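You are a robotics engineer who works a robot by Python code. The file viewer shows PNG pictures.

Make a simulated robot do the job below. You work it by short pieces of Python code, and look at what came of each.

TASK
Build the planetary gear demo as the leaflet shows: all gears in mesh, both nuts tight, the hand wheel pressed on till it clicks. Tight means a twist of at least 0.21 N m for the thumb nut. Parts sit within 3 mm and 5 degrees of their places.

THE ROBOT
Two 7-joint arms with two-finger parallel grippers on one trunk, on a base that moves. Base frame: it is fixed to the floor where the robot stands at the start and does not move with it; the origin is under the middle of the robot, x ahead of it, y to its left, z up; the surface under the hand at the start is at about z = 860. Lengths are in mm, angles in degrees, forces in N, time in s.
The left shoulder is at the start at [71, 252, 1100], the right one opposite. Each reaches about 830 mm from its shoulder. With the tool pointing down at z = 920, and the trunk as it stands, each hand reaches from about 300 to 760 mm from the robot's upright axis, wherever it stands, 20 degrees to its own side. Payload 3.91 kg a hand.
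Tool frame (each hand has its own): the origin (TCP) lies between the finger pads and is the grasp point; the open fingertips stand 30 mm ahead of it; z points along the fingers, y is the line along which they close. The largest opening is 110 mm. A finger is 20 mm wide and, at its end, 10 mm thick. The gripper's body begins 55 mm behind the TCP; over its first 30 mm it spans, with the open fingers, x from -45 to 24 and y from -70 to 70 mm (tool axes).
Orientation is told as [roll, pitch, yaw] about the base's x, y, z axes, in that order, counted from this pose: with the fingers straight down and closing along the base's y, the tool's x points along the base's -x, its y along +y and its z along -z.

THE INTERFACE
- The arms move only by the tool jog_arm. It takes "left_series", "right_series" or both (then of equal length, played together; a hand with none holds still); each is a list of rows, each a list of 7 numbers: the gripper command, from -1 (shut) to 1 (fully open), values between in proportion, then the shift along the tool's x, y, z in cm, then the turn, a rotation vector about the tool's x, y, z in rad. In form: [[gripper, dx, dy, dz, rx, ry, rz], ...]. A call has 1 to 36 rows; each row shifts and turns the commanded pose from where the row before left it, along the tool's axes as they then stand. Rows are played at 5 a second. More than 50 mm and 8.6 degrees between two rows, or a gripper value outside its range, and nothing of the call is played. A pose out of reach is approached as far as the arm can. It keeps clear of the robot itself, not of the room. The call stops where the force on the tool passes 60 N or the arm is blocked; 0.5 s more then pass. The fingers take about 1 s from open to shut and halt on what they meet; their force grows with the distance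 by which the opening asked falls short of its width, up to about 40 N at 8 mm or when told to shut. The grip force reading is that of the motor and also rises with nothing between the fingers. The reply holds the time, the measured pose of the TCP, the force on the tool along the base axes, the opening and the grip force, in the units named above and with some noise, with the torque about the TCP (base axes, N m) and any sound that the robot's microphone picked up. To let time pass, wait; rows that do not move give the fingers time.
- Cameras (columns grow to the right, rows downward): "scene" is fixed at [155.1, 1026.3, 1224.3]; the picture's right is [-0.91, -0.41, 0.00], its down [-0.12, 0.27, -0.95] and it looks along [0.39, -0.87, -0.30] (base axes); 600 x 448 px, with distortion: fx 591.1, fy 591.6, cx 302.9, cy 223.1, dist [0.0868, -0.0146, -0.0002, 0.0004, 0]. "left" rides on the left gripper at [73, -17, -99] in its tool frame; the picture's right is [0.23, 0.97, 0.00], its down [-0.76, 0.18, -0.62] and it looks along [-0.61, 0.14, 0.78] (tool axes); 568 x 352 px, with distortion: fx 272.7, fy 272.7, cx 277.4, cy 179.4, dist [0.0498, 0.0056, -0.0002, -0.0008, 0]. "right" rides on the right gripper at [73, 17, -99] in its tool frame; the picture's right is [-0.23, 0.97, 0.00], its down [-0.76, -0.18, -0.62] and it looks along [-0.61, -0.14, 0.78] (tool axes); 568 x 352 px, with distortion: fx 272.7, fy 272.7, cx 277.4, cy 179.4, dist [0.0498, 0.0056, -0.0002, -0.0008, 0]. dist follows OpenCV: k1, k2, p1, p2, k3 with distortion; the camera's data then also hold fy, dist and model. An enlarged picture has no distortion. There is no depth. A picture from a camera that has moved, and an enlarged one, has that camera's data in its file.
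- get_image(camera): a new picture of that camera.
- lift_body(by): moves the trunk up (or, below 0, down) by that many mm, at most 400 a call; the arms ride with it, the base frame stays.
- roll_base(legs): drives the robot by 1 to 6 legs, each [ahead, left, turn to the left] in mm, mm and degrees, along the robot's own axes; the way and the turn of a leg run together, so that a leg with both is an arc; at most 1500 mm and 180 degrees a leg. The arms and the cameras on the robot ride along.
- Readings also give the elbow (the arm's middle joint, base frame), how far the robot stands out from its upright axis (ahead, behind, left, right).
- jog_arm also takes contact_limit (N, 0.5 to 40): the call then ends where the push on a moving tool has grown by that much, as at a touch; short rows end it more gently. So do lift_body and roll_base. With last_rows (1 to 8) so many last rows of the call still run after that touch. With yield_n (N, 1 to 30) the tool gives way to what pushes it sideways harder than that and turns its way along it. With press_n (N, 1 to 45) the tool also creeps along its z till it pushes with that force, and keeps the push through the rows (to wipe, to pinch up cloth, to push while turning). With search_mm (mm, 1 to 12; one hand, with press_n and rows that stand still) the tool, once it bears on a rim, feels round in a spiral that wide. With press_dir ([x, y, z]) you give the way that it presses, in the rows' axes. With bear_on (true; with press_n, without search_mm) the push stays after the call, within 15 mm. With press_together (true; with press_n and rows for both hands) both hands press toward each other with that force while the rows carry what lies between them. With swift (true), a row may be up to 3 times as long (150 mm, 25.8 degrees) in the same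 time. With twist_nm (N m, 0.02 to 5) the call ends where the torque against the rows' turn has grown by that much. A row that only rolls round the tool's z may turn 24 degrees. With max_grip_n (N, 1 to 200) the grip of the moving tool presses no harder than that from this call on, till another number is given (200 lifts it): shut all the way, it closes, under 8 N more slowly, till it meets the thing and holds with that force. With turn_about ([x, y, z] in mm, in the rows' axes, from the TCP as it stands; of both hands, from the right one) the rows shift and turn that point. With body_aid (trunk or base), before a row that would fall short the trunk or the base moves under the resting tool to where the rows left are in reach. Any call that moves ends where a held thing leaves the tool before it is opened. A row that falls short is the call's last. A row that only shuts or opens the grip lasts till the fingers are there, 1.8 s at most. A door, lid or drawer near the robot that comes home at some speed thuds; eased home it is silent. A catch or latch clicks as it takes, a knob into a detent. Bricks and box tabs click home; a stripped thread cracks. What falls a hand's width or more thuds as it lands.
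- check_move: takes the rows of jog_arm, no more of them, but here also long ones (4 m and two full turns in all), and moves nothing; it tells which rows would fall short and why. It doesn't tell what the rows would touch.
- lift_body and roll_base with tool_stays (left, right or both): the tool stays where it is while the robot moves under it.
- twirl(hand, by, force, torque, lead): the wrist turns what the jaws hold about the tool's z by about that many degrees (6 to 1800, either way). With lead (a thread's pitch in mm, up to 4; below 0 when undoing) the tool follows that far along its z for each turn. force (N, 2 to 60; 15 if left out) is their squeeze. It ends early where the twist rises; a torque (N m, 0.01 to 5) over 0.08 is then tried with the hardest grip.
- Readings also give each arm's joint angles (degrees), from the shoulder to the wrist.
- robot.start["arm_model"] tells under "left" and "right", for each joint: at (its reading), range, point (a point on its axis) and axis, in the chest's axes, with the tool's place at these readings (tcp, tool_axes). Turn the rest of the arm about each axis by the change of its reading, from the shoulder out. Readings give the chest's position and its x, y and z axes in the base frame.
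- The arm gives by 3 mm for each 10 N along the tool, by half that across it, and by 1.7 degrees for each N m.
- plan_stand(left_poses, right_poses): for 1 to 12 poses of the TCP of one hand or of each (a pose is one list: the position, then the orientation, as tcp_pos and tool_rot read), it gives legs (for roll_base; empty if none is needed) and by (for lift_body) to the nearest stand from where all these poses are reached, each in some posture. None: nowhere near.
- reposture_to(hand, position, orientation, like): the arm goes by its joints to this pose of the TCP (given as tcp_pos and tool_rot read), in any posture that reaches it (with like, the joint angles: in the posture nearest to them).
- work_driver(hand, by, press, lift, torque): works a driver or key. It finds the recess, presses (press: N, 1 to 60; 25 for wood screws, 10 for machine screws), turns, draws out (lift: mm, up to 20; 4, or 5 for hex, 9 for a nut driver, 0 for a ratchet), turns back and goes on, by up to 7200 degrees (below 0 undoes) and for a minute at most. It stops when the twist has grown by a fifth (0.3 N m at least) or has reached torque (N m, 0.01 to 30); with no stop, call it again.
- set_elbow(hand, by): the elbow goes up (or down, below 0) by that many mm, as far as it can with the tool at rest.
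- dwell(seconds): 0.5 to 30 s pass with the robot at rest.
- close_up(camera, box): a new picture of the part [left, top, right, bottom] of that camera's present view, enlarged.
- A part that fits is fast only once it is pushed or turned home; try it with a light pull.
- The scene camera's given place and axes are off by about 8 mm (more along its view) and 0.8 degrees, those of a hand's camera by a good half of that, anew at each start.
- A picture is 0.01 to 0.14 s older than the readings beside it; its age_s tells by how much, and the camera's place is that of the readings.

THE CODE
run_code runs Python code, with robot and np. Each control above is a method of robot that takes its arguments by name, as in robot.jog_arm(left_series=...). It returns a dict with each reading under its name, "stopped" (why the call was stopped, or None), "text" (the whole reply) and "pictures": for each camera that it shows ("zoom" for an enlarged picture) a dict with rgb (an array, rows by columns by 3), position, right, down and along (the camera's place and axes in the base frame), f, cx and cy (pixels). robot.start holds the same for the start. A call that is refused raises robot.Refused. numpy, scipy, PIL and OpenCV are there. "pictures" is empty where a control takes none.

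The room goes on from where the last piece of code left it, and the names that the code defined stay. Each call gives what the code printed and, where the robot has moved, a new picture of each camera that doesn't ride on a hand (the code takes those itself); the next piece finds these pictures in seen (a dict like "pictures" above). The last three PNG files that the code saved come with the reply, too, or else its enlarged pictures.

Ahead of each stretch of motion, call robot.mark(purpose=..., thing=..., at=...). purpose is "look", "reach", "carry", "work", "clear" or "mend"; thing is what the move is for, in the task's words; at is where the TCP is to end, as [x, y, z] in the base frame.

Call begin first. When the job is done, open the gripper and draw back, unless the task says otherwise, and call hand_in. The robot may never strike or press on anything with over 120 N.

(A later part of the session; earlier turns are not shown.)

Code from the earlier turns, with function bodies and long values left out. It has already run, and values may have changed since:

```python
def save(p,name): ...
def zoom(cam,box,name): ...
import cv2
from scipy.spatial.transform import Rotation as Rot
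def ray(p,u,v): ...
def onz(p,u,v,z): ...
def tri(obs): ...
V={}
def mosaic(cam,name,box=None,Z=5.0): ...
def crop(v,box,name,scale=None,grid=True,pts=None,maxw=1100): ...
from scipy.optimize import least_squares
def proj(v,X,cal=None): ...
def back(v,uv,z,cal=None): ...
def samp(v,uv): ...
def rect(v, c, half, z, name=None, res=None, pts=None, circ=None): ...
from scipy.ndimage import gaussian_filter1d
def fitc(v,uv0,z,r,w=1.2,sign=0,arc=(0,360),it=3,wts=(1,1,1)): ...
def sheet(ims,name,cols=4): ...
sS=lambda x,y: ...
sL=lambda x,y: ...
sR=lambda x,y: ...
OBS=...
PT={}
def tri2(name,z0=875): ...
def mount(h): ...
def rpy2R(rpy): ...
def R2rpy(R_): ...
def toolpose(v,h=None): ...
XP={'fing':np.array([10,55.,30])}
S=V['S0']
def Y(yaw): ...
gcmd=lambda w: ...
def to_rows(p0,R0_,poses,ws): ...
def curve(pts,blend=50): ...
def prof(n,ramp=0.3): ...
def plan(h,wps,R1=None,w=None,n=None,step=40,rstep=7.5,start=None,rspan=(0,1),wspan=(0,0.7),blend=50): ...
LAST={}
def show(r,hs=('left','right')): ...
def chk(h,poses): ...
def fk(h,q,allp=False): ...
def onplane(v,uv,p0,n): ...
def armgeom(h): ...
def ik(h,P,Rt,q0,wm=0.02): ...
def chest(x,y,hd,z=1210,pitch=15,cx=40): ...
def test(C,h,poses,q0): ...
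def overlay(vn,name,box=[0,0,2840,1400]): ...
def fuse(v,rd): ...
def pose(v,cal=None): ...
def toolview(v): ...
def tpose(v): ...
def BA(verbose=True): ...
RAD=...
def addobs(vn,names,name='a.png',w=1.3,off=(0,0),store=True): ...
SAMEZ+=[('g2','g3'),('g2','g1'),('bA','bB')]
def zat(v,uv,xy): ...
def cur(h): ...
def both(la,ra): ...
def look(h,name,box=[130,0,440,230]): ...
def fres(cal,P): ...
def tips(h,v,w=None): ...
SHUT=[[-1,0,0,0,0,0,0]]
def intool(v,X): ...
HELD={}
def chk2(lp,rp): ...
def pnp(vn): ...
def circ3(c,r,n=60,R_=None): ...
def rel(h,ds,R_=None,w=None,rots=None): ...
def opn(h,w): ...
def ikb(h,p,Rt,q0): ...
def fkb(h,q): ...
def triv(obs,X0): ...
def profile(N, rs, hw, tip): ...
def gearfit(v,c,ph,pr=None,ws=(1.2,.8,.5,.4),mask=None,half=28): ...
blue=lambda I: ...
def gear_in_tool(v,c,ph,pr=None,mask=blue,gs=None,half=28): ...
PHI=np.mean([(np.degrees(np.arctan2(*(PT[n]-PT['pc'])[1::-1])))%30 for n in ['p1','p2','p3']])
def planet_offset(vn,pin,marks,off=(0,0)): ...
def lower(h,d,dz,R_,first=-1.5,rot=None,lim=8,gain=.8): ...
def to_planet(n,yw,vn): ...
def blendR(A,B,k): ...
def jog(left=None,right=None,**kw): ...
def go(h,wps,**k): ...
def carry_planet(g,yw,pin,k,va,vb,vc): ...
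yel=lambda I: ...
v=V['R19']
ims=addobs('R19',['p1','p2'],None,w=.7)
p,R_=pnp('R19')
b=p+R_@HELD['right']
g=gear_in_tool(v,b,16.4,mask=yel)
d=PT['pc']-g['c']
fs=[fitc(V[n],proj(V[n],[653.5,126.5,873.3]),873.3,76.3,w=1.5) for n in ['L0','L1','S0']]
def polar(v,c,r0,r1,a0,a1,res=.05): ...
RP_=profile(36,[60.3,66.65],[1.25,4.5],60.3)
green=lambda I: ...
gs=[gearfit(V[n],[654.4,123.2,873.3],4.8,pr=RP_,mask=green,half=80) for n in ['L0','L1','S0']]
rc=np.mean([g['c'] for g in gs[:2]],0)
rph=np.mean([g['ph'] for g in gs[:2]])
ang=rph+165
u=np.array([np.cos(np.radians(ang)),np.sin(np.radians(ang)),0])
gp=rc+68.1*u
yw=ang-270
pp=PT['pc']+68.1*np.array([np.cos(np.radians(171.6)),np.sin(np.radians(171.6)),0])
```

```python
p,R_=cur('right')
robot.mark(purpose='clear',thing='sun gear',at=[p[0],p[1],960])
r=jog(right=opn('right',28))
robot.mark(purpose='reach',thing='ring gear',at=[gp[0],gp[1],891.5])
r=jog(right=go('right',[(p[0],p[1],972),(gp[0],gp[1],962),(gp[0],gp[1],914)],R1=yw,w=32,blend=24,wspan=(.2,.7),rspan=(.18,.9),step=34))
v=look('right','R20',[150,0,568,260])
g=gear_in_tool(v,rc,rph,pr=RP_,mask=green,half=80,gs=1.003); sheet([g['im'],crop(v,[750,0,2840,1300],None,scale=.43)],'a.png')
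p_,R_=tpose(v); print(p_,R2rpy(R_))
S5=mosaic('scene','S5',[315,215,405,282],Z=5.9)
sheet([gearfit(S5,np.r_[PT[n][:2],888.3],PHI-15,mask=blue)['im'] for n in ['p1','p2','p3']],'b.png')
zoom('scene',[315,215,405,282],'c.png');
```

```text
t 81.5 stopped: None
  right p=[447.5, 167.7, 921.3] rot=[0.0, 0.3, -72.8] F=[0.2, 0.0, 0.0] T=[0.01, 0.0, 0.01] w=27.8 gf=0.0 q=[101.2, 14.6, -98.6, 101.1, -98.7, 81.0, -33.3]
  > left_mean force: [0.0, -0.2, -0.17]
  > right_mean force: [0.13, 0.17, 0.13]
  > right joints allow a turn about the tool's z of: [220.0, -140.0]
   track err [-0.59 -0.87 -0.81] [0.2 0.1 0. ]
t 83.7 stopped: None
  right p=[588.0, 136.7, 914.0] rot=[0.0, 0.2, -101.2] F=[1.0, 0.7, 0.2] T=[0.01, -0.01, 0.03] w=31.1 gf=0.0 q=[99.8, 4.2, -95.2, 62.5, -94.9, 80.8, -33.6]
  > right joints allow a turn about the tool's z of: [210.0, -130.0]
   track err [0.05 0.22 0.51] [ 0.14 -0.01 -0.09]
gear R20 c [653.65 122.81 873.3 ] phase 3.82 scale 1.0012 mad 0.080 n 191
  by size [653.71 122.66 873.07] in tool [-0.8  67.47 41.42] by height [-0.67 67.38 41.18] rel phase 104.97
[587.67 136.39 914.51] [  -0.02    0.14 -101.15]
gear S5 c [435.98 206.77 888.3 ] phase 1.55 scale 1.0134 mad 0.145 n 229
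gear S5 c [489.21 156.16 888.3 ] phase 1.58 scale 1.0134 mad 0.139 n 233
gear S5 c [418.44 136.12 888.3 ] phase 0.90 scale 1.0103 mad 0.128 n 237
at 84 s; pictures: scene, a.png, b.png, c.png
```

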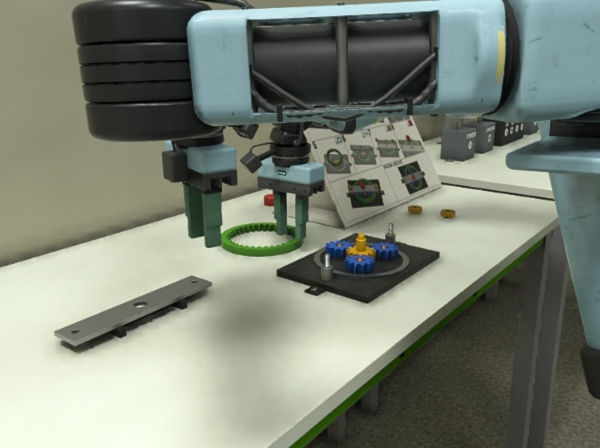

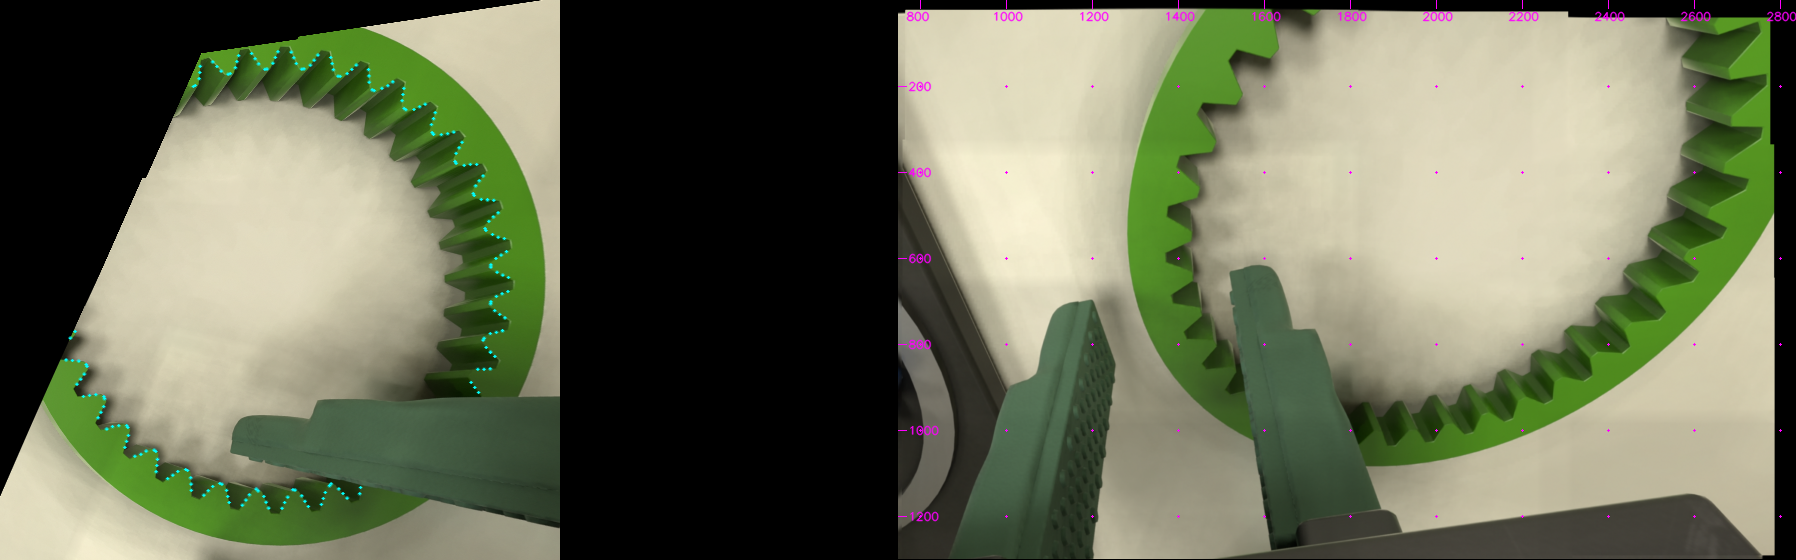

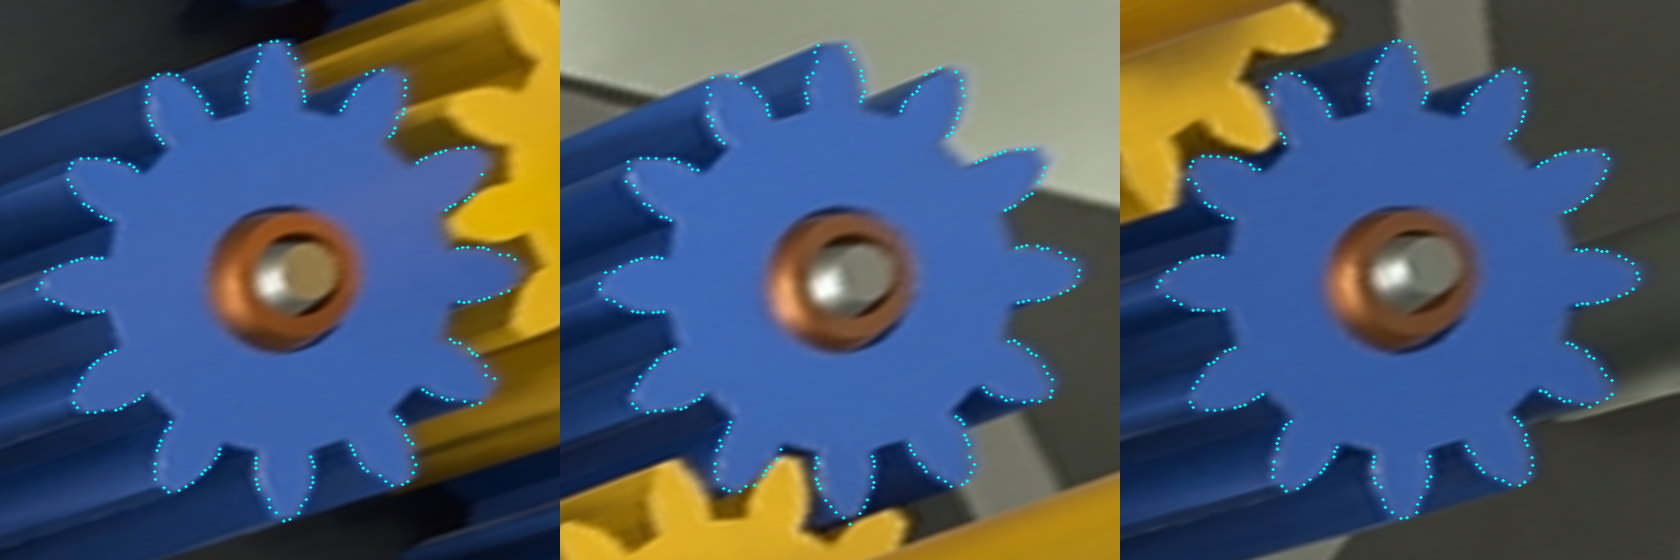

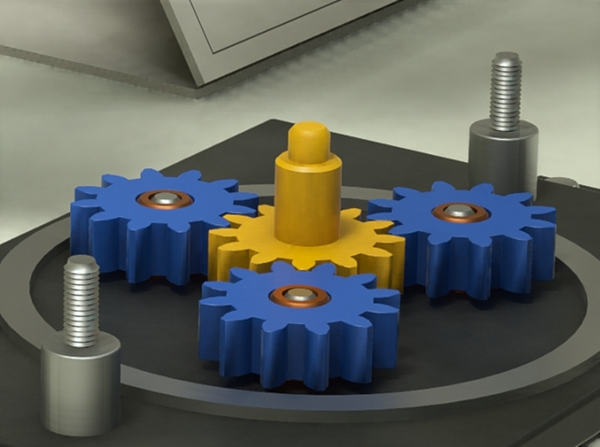

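```python
rc2=(g['c']+g['X'])/2; ang=g['ph']+165; u=np.array([np.cos(np.radians(ang)),np.sin(np.radians(ang)),0]); gp=rc2+68.1*u; yw=ang-270
r=jog(right=go('right',[(gp[0],gp[1],891.8)],R1=yw,w=28,start=tpose(v)[0],step=12)+SHUT)
v=look('right','R21',[220,0,568,260]); g=gear_in_tool(v,rc2*[1,1,0]+[0,0,873.3],g['ph'],pr=RP_,mask=green,half=80,gs=1.003); HELD['right']=(g['t']+g['tz'])/2
sheet([g['im']],'c.png')
if g['mad']<0.14 and 12<r['right_width']<18:
    t=PT['pc']; yw=6.53-g['rel']; tgt=np.array([t[0],t[1],888.3+14+12])-Y(yw)@HELD['right']; print(tgt,yw)
    robot.mark(purpose='carry',thing='ring gear',at=tgt.tolist())
    r=jog(right=go('right',[(gp[0],gp[1],968),(tgt[0],tgt[1],968),tgt],R1=yw,step=28,blend=28,rspan=(.2,.9)))
    v=look('right','R22',[150,0,568,260])
    crop(v,[750,0,2840,1300],'a.png',maxw=1300,pts=[proj(v,PT[n]) for n in PT if n not in XP])
    p_,R_=tpose(v); print(p_,R2rpy(R_))
    zoom('scene',[300,195,420,285],'b.png')
```

```text
t 85.0 stopped: None
  right p=[587.4, 136.8, 891.4] rot=[0.0, 0.2, -101.2] F=[0.4, -0.9, -0.4] T=[-0.08, 0.0, -0.01] w=15.0 gf=40.6 q=[97.7, 3.7, -96.1, 60.9, -96.0, 78.9, -34.3]
  > right joints allow a turn about the tool's z of: [210.0, -130.0]
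   track err [ 0.44  0.35 -0.61] [ 0.13 -0.02  0.09]
gear R21 c [653.96 123.28 873.3 ] phase 3.86 scale 1.0000 mad 0.076 n 145
  by size [654.07 123.03 872.97] in tool [-0.15 68.06 18.09] by height [ 0.07 67.91 17.76] rel phase 104.95
[380.81 176.43 932.22] -98.42314463370164
t 88.3 stopped: None
  right p=[380.5, 176.8, 934.0] rot=[0.0, 0.0, -98.4] F=[0.5, -0.1, -0.7] T=[0.03, 0.07, -0.04] w=15.0 gf=40.2 q=[101.3, 16.4, -98.6, 115.4, -100.7, 83.5, 4.7]
  > right joints allow a turn about the tool's z of: [180.0, -170.0]
   track err [-0.17  0.22  0.63] [-0.04  0.02  0.04]
[380.64 176.66 932.86] [ -0.02  -0.04 -98.38]
at 88 s; pictures: scene, c.png, a.png, b.png
```

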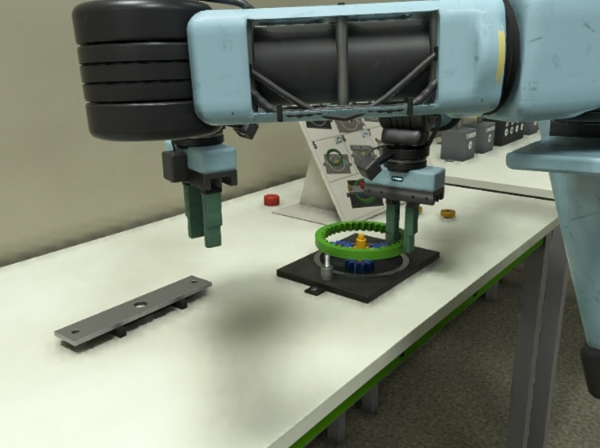

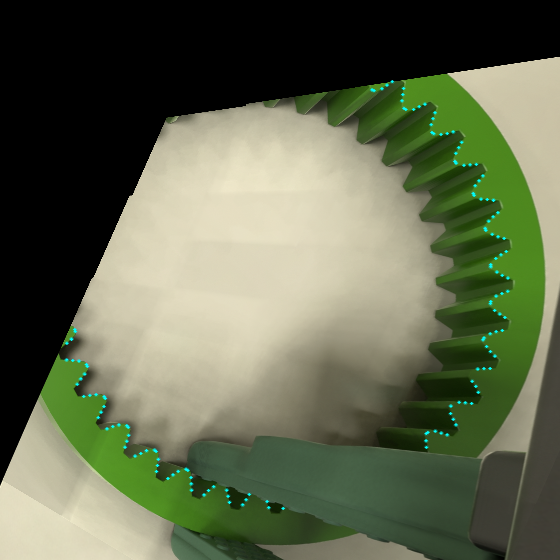

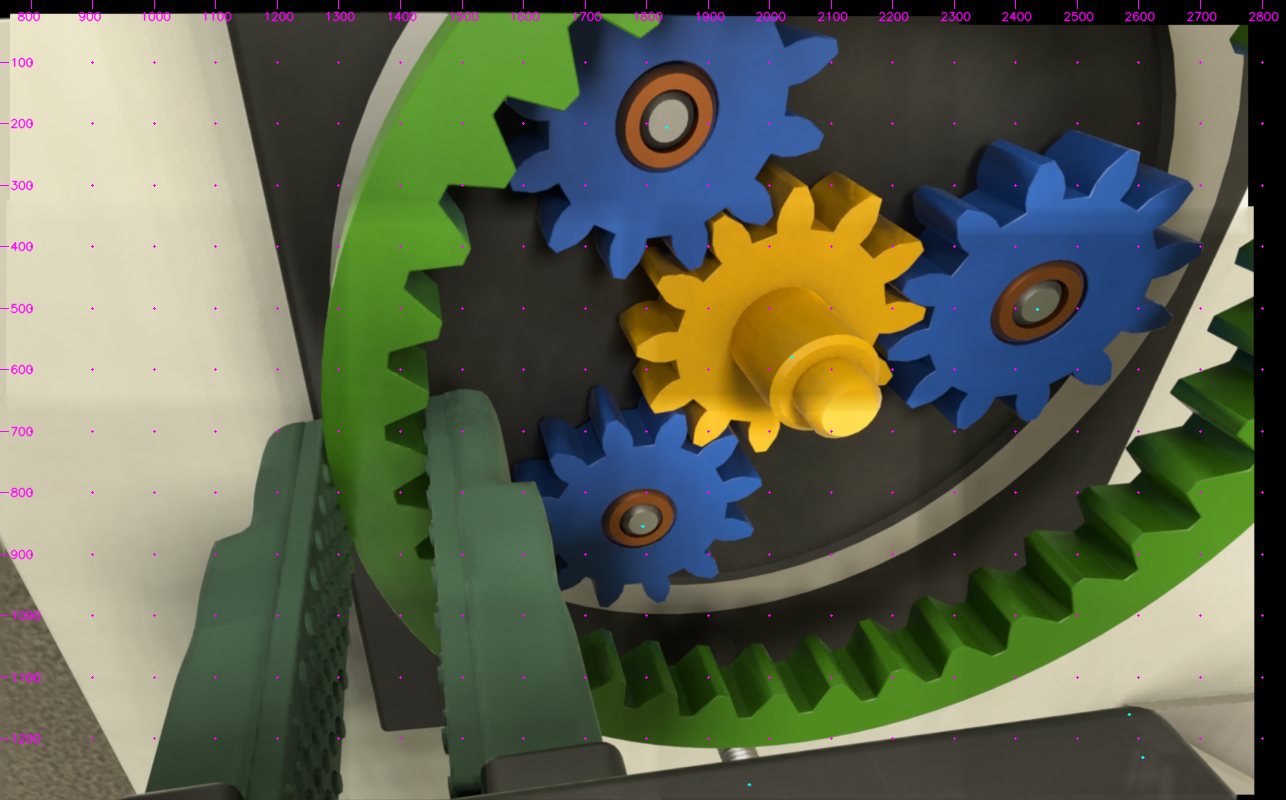

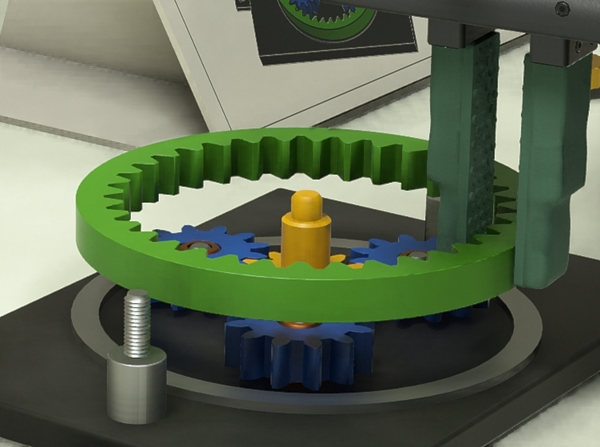

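```python
ims=addobs('R22',['p1','p2','p3'],None,w=.6,off=(2,-11)); p,R_=pnp('R22')
S6=mosaic('scene','S6',[305,210,415,282],Z=5.9)
def fit6(views,c,ph,pr,mask,s0=1.001,ws=(1.8,1.2,.8,.5,.4),tilt=(0,0)):
    P0=np.c_[pr[0]*s0,np.zeros(len(pr[0]))];N0=np.c_[pr[1],np.zeros(len(P0))]; x=np.r_[c,tilt,ph]
    def tf(x):
        M=Rot.from_euler('zxy',[x[5],x[3],x[4]],degrees=True).as_matrix(); return x[:3]+P0@M.T,N0@M.T,np.cross([0,0,1],N0)@M.T
    for w in ws:
        P,Nn,T=tf(x); s=np.linspace(-w,w,41); D=[]
        for v in views:
            U=proj(v,P[:,None]+Nn[:,None]*s[None,:,None]); I=samp(v,U); g=np.linalg.norm(gaussian_filter1d(I,2,axis=1,order=1,mode='nearest'),axis=-1)
            j=g.argmax(1); ok=(g.max(1)/(s[1]-s[0])>25)&(j>2)&(j<38)&mask(I)
            t=proj(v,P+.1*T)-proj(v,P); t/=np.linalg.norm(t,axis=1)[:,None]
            D.append((v,U[np.arange(len(P)),j],np.c_[-t[:,1],t[:,0]],ok))
        o=least_squares(lambda y:np.concatenate([((proj(v,tf(y)[0])-E)*n).sum(1)[ok] for v,E,n,ok in D]),x,loss='cauchy',f_scale=.6); x=o.x
    print('fit6',x,'mad px',np.median(abs(o.fun)),[d[3].sum() for d in D]); return x,D
b=p+R_@HELD['right']; print(b)
x,D=fit6([V['R22'],S6],b,6.53,RP_,green)
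print(PT['pc'],np.mean([PT[n] for n in ['p1','p2','p3']],0))
crop(S6,[1830,1290,2420,1540],'a.png',pts=D[1][1][D[1][3]]); sheet(ims,'c.png')
for n in ['p1','p2','p3']: gearfit(V['R22'],np.r_[PT[n][:2],888.3],PHI-15,mask=blue)
```

```text
R22 p1 d [0.34 0.73] r 2.83 mad 0.01
R22 p2 d [0.39 0.59] r 2.85 mad 0.03
R22 p3 d [0.27 0.83] r 2.86 mad 0.03
pnp R22 [ 0.01  0.54  0.51 -0.04 -0.   -0.04] res [ 0.   0.1 -0.3 -0.5  0.3  0.5] tool [380.36 175.91 932.85] [ -0.05  -0.07 -98.35]
[447.6  165.97 914.86]
fit6 [447.67 165.84 914.69  -0.26   0.07   6.6 ] mad px 0.3431500565484375 [np.int64(148), np.int64(230)]
[448.06 166.43 895.46] [448.01 166.44 889.41]
gear R22 c [436.08 206.84 888.3 ] phase 1.55 scale 1.0079 mad 0.062 n 152
gear R22 c [489.27 156.32 888.3 ] phase 1.51 scale 1.0077 mad 0.092 n 239
gear R22 c [418.46 136.26 888.3 ] phase 0.77 scale 1.0073 mad 0.080 n 197
at 88 s; pictures: a.png, c.png
```

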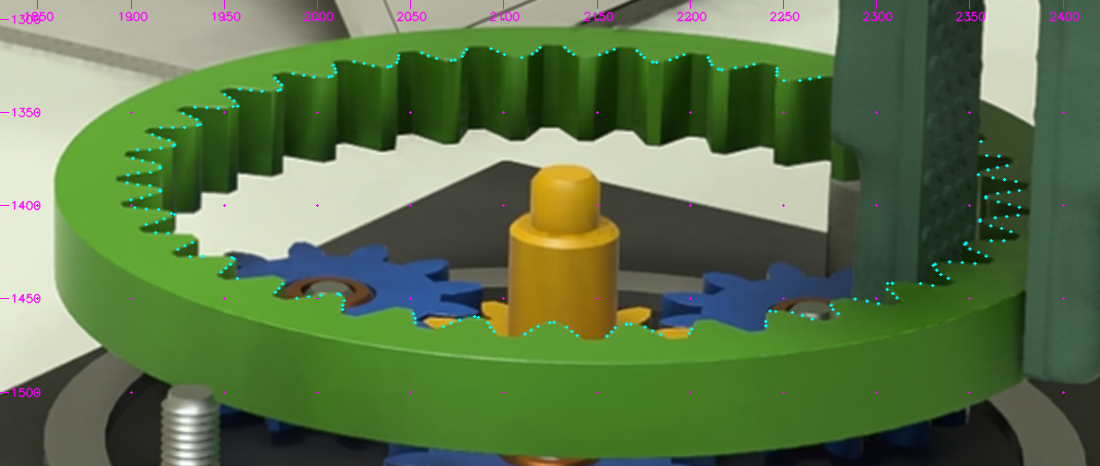

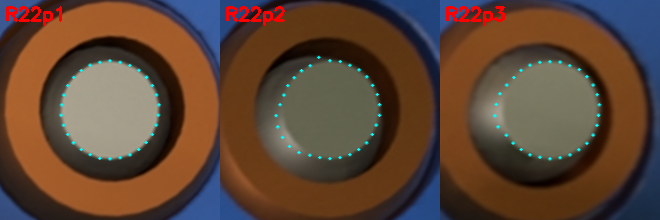

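```python
r=jog(right=rel('right',[(.2,.45,-3),(0,0,-4.5),(0,0,-2.3)],R_))
v=look('right','R23',[220,0,568,260]); S6=mosaic('scene','S6',[305,210,415,282],Z=5.9)
ims=addobs('R23',['p1','p2','p3'],'c.png',w=1.0); p,R_=pnp('R23')
x,D=fit6([v,S6],p+R_@HELD['right'],6.55,RP_,green)
d=np.array([447.94,166.47,888.3])-x[:3]; print(d)
if np.linalg.norm(d[:2])<0.9 and abs(x[5]-6.53)<.3:
    r=lower('right',d,d[2]-.3,R_,first=-1.2,gain=.7,lim=5)
    zoom('scene',[300,195,420,285],'b.png'); print(cur('right')[0])
```

```text
t 89.2 stopped: None
  right p=[380.7, 177.2, 922.1] rot=[-0.1, 0.0, -98.4] F=[0.7, 0.8, -1.0] T=[0.02, 0.07, -0.01] w=15.0 gf=40.1 q=[100.3, 16.2, -99.5, 114.6, -101.8, 82.8, 4.5]
  > right joints allow a turn about the tool's z of: [180.0, -170.0]
   track err [ 0.05  0.08 -0.91] [-0.06  0.12  0.06]
R23 p1 d [-0.04  0.63] r 2.81 mad 0.01
R23 p2 d [-0.21  0.75] r 2.84 mad 0.03
R23 p3 d [0.03 1.05] r 2.85 mad 0.03
pnp R23 [ 0.13  0.61 -0.11 -0.04 -0.   -0.02] res [ 0.2 -0.  -0.2 -0.4  0.   0.7] tool [380.93 176.6  922.34] [ -0.14  -0.12 -98.34]
fit6 [448.18 166.64 904.21  -0.22   0.16   6.6 ] mad px 0.3440313662711755 [np.int64(147), np.int64(238)]
[ -0.24  -0.17 -15.91]
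t 90.7 stopped: None
  right p=[382.6, 178.0, 906.3] rot=[0.0, 0.1, -98.4] F=[0.2, -0.3, 0.1] T=[0.04, 0.0, -0.01] w=15.0 gf=40.2 q=[98.8, 15.9, -100.7, 113.5, -103.9, 81.6, 4.3]
  > right joints allow a turn about the tool's z of: [180.0, -180.0]
   track err [ 1.28  1.2  -0.21] [ 0.05 -0.07 -0.01]
[382.11 178.15 905.86]
at 91 s; pictures: scene, c.png, b.png
```

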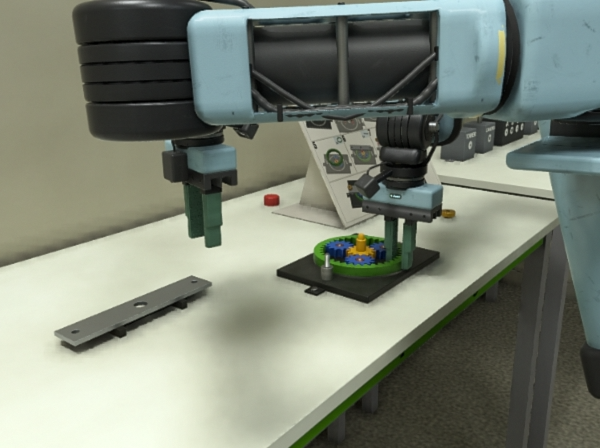

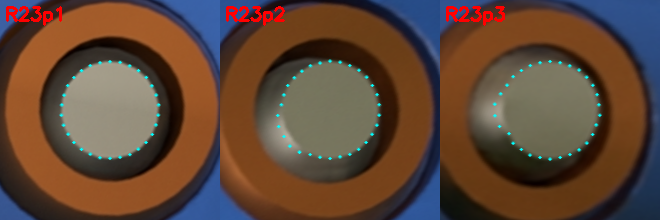

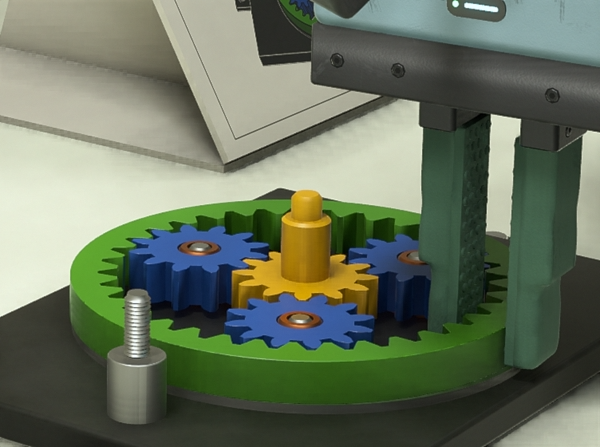

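```python
v=look('left','L5',[150,0,480,260])
PT['h0']=back(S,sS(299,395),877.1);PT['h2']=back(S,sS(445,334),877.1)
crop(v,[700,0,2400,1300],'a.png',maxw=1300,pts=[proj(v,PT[n]) for n in ['h0','h1','h2']])
print(PT['h0'],PT['h1'],PT['h2'],PT['n1'],PT['n2'],PT['s1'],PT['s2'])
sheet([crop(S,[320,1860,800,2080],None,scale=2.5),crop(S,[760,1610,1280,1900],None,scale=2.3)],'b.png',1)
sheet([crop(S,[2580,1220,2700,1310],None,scale=5.),crop(S,[1870,1480,2000,1670],None,scale=4.)],'c.png')
```

```text
[660.93 454.55 877.1 ] [682.54 547.34 877.47] [638.73 362.2  877.1 ] [ 444.03 -170.18  873.31] [ 374.81 -168.46  873.29] [469.98 258.84 910.45] [425.98  74.04 910.44]
at 91 s; pictures: a.png, b.png, c.png
```

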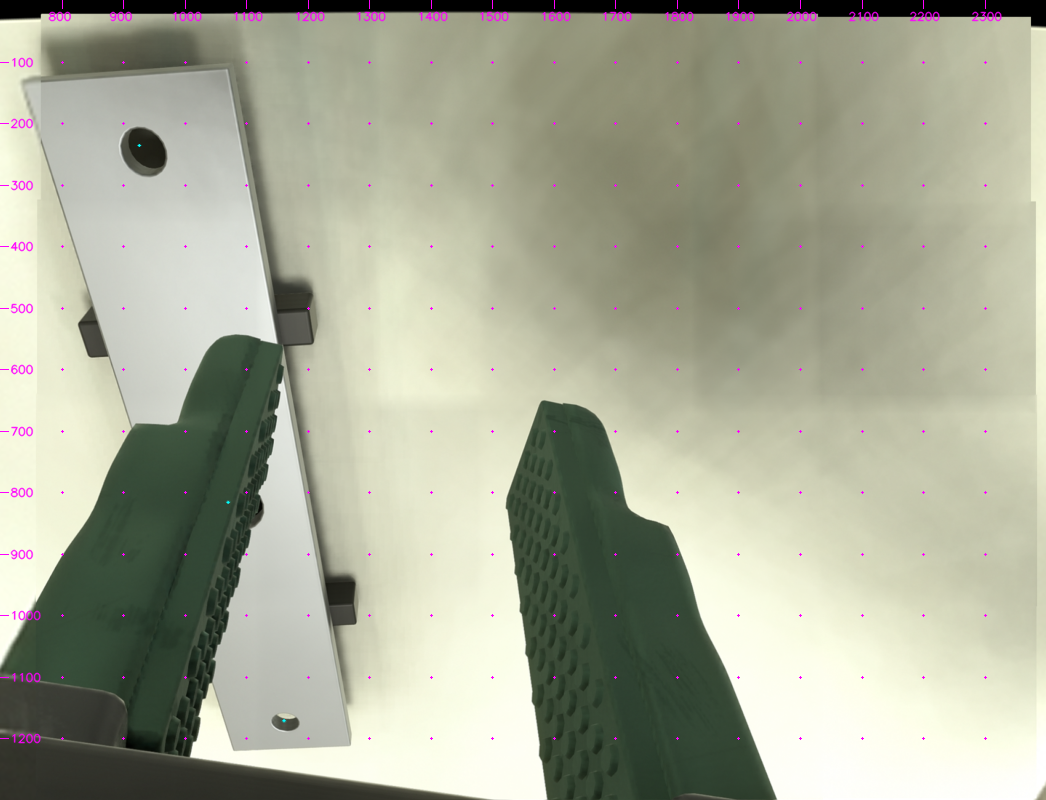

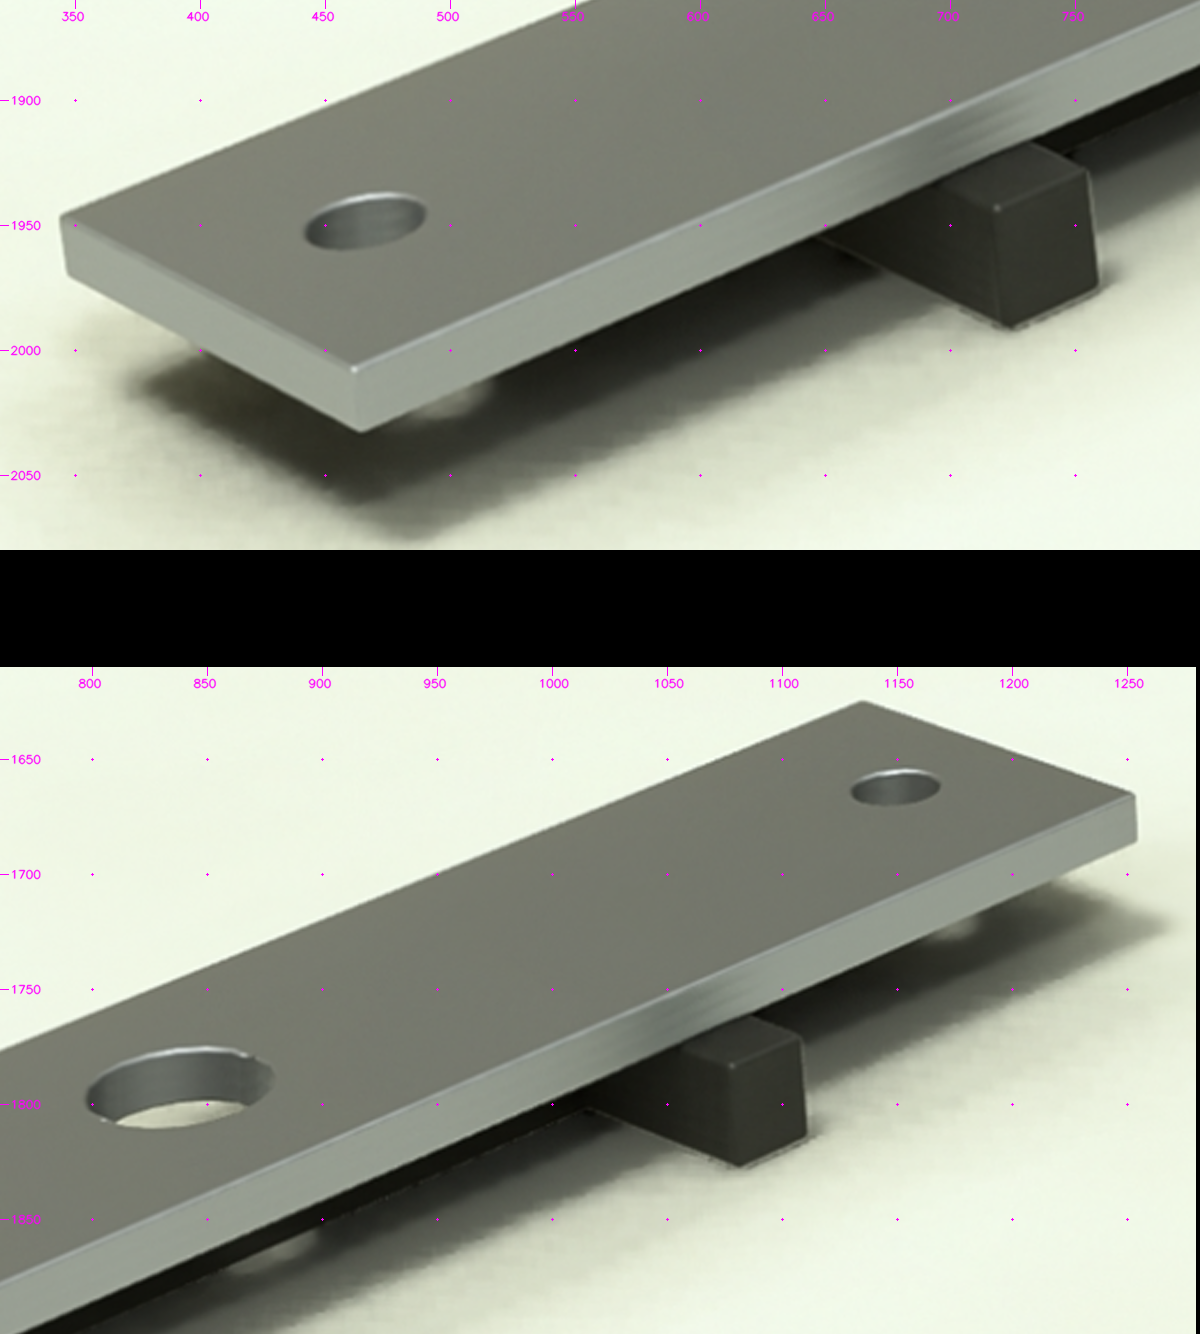

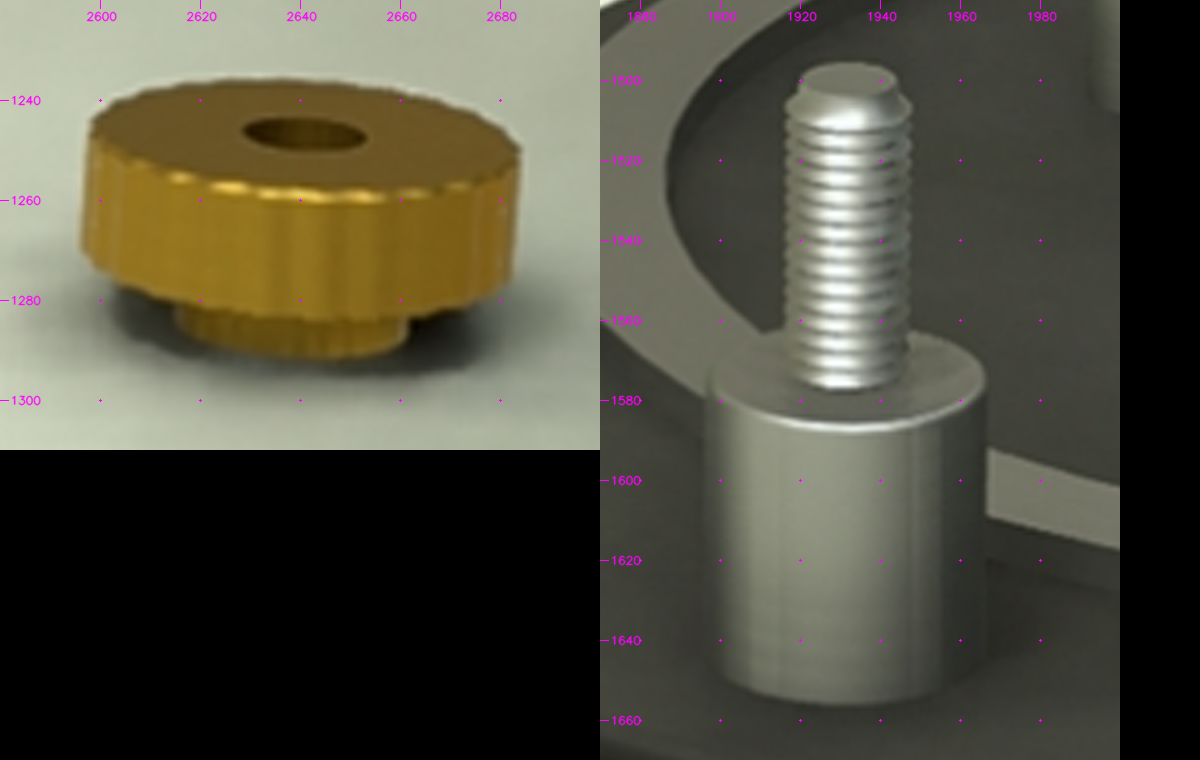

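```python
RAD.update(h1=4.6,h2=4.6,h0=8.6)
OBS['S0']['h2']=(1149.3,1662.3); OBS['S0']['h0']=(838.3,1792.7); SAMEZ+=[('h1','h2'),('h1','h0')]
ims=addobs('L5',['h2'],None,off=(7,11),w=.9)+addobs('L5',['h1'],None,off=(2,3),w=.9); sheet(ims,'c.png')
BA(False); print({n:PT[n] for n in ['h0','h1','h2','n1','n2','s1','s2','pc']})
k=[back(S,uv,PT['h0'][2]) for uv in [(343.5,1946.5),(461.5,2008),(1253,1665),(1135,1624.5)]]; print([np.linalg.norm(k[i]-k[i-1]) for i in range(4)],zat(S,(464.5,2032.5),k[1]), 'post',zat(S,(1931.5,1574),PT['s1']),'nut',zat(S,(2639.5,1272),PT['n2']),zat(S,(2638.5,1286),PT['n2']))
bd=PT['h1']-PT['h2']; byaw=np.degrees(np.arctan2(bd[1],bd[0])); bc=(PT['h1']+PT['h2'])/2; print(bc,byaw)
n=PT['n2']; p,R_=cur('right')
print(chk('left',[((*bc[:2],930),byaw),((*bc[:2],901),byaw),((*bc[:2],960),byaw),((520,300,960),byaw)]))
robot.mark(purpose='clear',thing='ring gear',at=[p[0],p[1],960])
r=jog(right=opn('right',24))
def both2(la,ra):
    n=max(len(go('left',**dict(la))),len(go('right',**dict(ra))))
    return go('left',n=n,**la),go('right',n=n,**ra)
lr_,rr_=both2(dict(wps=[(bc[0]-8,bc[1]-6,960),(bc[0],bc[1],920)],R1=byaw,w=52),dict(wps=[(p[0],p[1],968),(n[0],n[1],960),(n[0],n[1],916)],R1=-80,w=44,blend=30,wspan=(.2,.7),rspan=(.15,.9),step=42))
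c=robot.check_move(left_series=lr_,right_series=rr_)['text']; print(c)
if c.startswith('every'):
    robot.mark(purpose='reach',thing='bar and thumb nut',at=[bc[0],bc[1],901.5])
    r=jog(lr_,rr_)
    look('left','L6',[170,0,400,250]); look('right','R24',[200,50,460,200])
    ims=addobs('L6',['h0'],None,w=1.5,store=False)+addobs('R24',['n2','n1'],None,w=1.5,store=False); sheet(ims,'c.png')
    sheet([crop(V['L6'],[850,0,2000,1250],None,scale=.6),crop(V['R24'],[1000,250,2300,1000],None,scale=.6)],'a.png')
    zoom('scene',[300,205,420,295],'b.png')
```

```text
L5 h2 d [-0.29  1.53] r 5.05 mad 0.03
L5 h1 d [-0.19  0.92] r 4.89 mad 0.08
scene [-3.42  3.68 -1.12 -0.23 -0.31  0.22] +- [0.89 0.97 1.21 0.05 0.05 0.07]
left [ 3.52 -1.05 14.16  0.29 -0.02  0.2 ] +- [0.19 0.38 0.5  0.09 0.07 0.05]
right [ 0.1  -4.88  6.51  0.36  0.4  -0.22] +- [0.18 0.38 0.49 0.08 0.06 0.05]
R19 [-0.04 -0.57  0.09  0.03 -0.   -0.01]
R22 [-0.02  0.23  0.47 -0.02 -0.   -0.02]
R23 [ 0.09  0.29 -0.13 -0.02  0.    0.01]
L5 [-0.23 -0.2  -0.05  0.02 -0.02  0.01]
cost 37.0317471005914
{'h0': array([660.56, 455.78, 877.13]), 'h1': array([682.78, 548.1 , 877.13]), 'h2': array([638.58, 363.36, 877.14]), 'n1': array([ 444.21, -170.22,  872.97]), 'n2': array([ 374.95, -168.51,  872.96]), 's1': array([470.18, 259.17, 910.11]), 's2': array([426.13,  74.16, 910.1 ]), 'pc': array([448.2 , 166.63, 895.09])}
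[np.float64(219.70377269713396), np.float64(43.50813557014578), np.float64(219.55313620612662), np.float64(43.40130992360204)] 871.59275295058 post 889.8180017312877 nut 863.6840494687117 858.5085228395969
[660.68 455.73 877.14] 76.54277386697463
every row is in reach
t 91.3 stopped: None
  right p=[381.8, 177.4, 905.9] rot=[0.0, 0.1, -98.5] F=[0.5, -0.5, -0.8] T=[-0.01, 0.02, 0.01] w=24.2 gf=0.0 q=[98.7, 15.9, -100.8, 113.4, -104.0, 81.5, 4.2]
  > left_mean force: [-0.29, -0.66, 0.0]
  > right_mean force: [0.38, -0.19, -0.01]
  > right joints allow a turn about the tool's z of: [180.0, -180.0]
   track err [-0.28 -0.26 -0.4 ] [ 0.09 -0.02 -0.06]
every row is in reach
t 94.4 stopped: None
  left p=[660.5, 453.4, 920.7] rot=[-0.3, 0.2, 76.7] F=[0.3, 1.0, 0.1] T=[-0.02, -0.01, 0.02] w=51.7 gf=0.0 q=[98.8, 47.5, -92.1, 82.8, -95.3, 79.8, -53.8]
  right p=[375.9, -168.2, 916.4] rot=[-0.1, -0.1, -80.0] F=[-0.4, 0.8, 0.8] T=[-0.01, 0.03, -0.01] w=42.8 gf=0.0 q=[102.7, 67.1, -101.3, 113.2, -98.7, 75.9, -66.1]
  > left joints allow a turn about the tool's z of: [110.0, -220.0]
  > right joints allow a turn about the tool's z of: [240.0, -100.0]
   track err [ 0.08 -2.19  0.02] [-0.27 -0.22  0.19]
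   track err [1.12 0.32 0.5 ] [-0.13  0.13 -0.04]
L6 h0 d [ 0.17 -1.12] r 9.21 mad 0.06
R24 n2 d [0.05 0.44] r 4.27 mad 0.05
R24 n1 d [0.37 0.46] r 4.26 mad 0.05
at 94 s; pictures: scene, c.png, a.png, b.png
```

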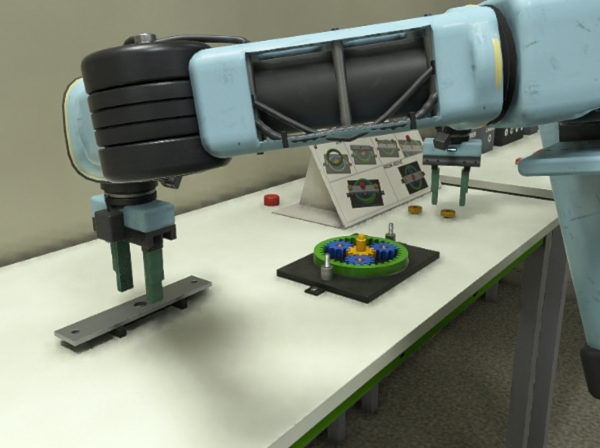

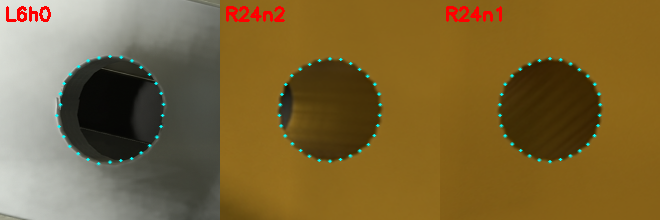

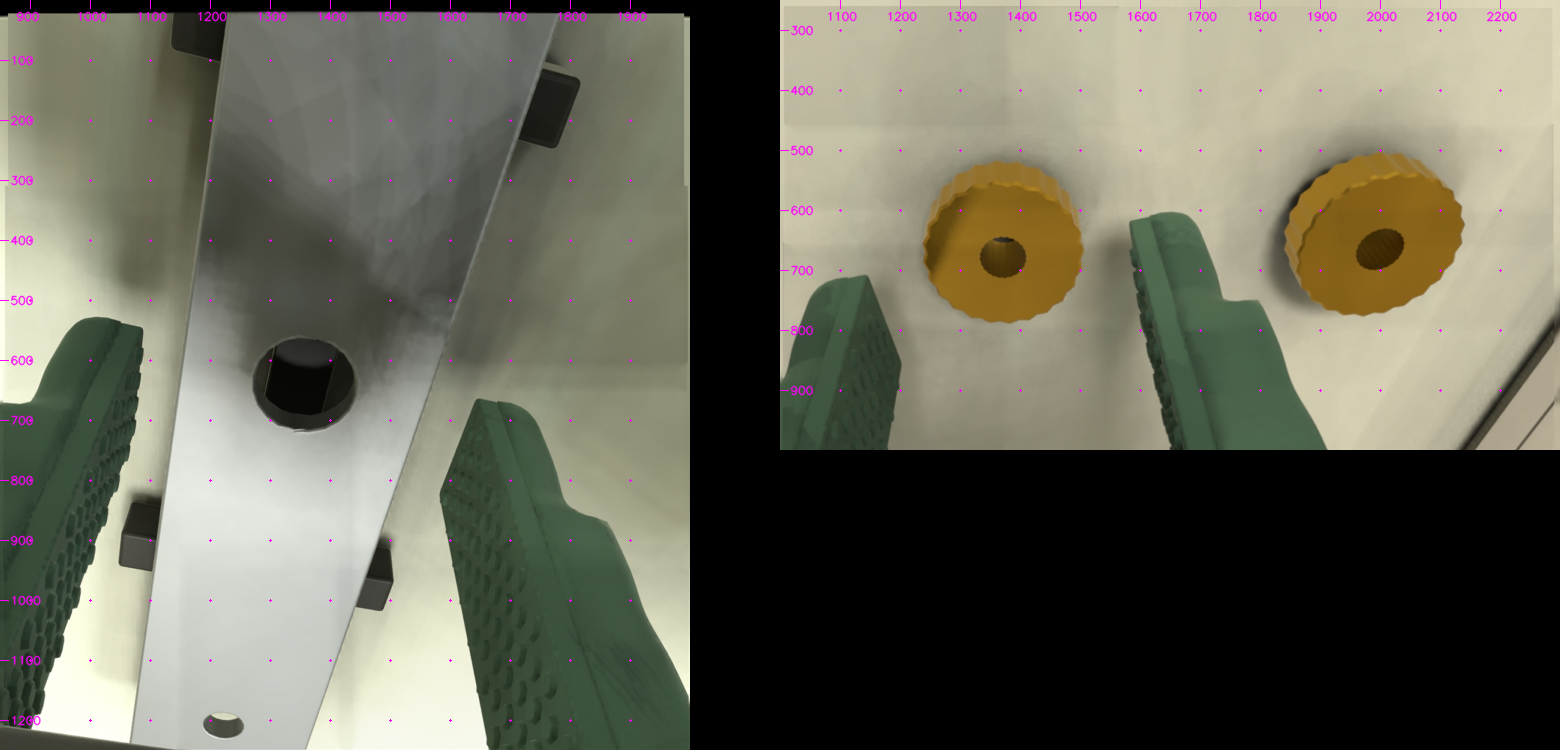

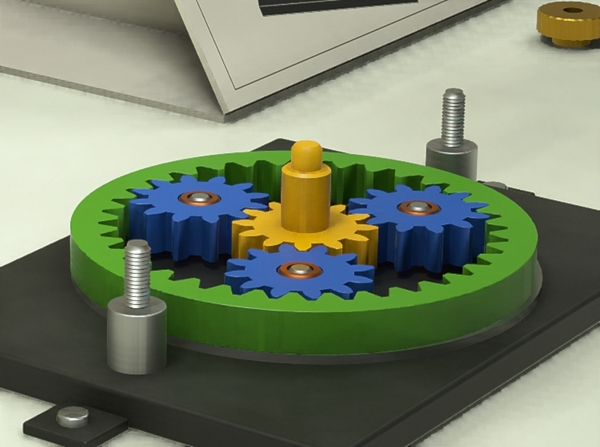

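```python
S6=mosaic('scene','S6',[305,215,415,285],Z=5.9)
gearfit(S6,[449,167,888.0],6.6,pr=RP_,mask=green,half=80,ws=(2,1.5,1,.6,.4))
RAD.update(h1=5,h2=5,h0=9.1)
ims=addobs('L6',['h0','h1'],None,w=1.2,off=(0,-6))+addobs('R24',['n2','n1'],None,w=1.); sheet(ims,'c.png')
pl,_=pnp('L6'); pr,_=pnp('R24'); n=PT['n2']
lr_,rr_=both2(dict(wps=[(bc[0],bc[1],901.3)],R1=byaw,w=55,start=pl,step=10,wspan=(0,.3)),dict(wps=[(n[0],n[1],893.)],R1=-80,w=40,start=pr,step=12))
r=jog(lr_+SHUT,rr_+SHUT)
v=look('left','L7',[190,0,380,250]); f=fitc(v,proj(v,bc),bc[2],9.1,w=1.5); print(f['c'],f['r'],f['mad'],intool(v,f['c'])); HELD['left']=intool(v,f['c'])
i1=rect(v,f['c'],30,bc[2],pts=f['P'][::2])
v=look('right','R25',[215,110,340,200]); f=fitc(v,proj(v,n),n[2],4.25,w=1.5,sign=1); print(f['c'],f['r'],f['mad'],intool(v,f['c'])); HELD['right']=intool(v,f['c'])
sheet([i1,rect(v,f['c'],30,n[2],pts=f['P'][::2])],'a.png')
zoom('scene',[100,280,190,347],'b.png');
```

```text
gear S6 c [449.06 167.58 888.  ] phase 6.60 scale 1.0027 mad 0.126 n 249
L6 h0 d [ 0.16 -1.12] r 9.21 mad 0.06
L6 h1 d [-0.27 -1.25] r 4.95 mad 0.06
R24 n2 d [0.05 0.44] r 4.27 mad 0.04
R24 n1 d [0.37 0.46] r 4.26 mad 0.04
pnp L6 [ 0.16  0.89  0.27 -0.01 -0.04  0.07] res [ 0.7  0.4 -1.1 -0.3] tool [660.67 454.42 920.38] [-0.26  0.2  76.65]
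pnp R24 [-0.03  0.23  0.82 -0.01 -0.01  0.01] res [ 0.3 -0.  -0.3  0.1] tool [ 375.97 -168.89  916.02] [ -0.15  -0.11 -80.05]
t 96.1 stopped: None
  left p=[660.4, 456.2, 900.5] rot=[0.1, -0.1, 76.6] F=[0.2, -1.2, 0.1] T=[-0.04, 0.04, 0.03] w=43.8 gf=40.0 q=[97.1, 46.8, -92.6, 81.5, -96.2, 78.4, -54.2]
  right p=[374.2, -168.2, 892.5] rot=[-0.1, -0.2, -80.0] F=[0.5, -0.2, 0.1] T=[0.02, -0.01, -0.03] w=28.6 gf=40.0 q=[100.0, 66.3, -102.1, 112.1, -100.9, 73.2, -65.7]
  > left joints allow a turn about the tool's z of: [110.0, -220.0]
  > right joints allow a turn about the tool's z of: [240.0, -100.0]
   track err [ 0.07 -0.64 -0.46] [0.22 0.07 0.11]
   track err [0.05 0.   0.13] [-0.18  0.08 -0.05]
[660.82 455.12 877.14] 9.101425549448928 0.08202144384266585 [ 0.14 -0.11 23.52]
[ 374.78 -169.13  872.96] 4.279790756856463 0.04738551220034637 [-0.83 -0.09 20.29]
at 96 s; pictures: scene, c.png, a.png, b.png
```

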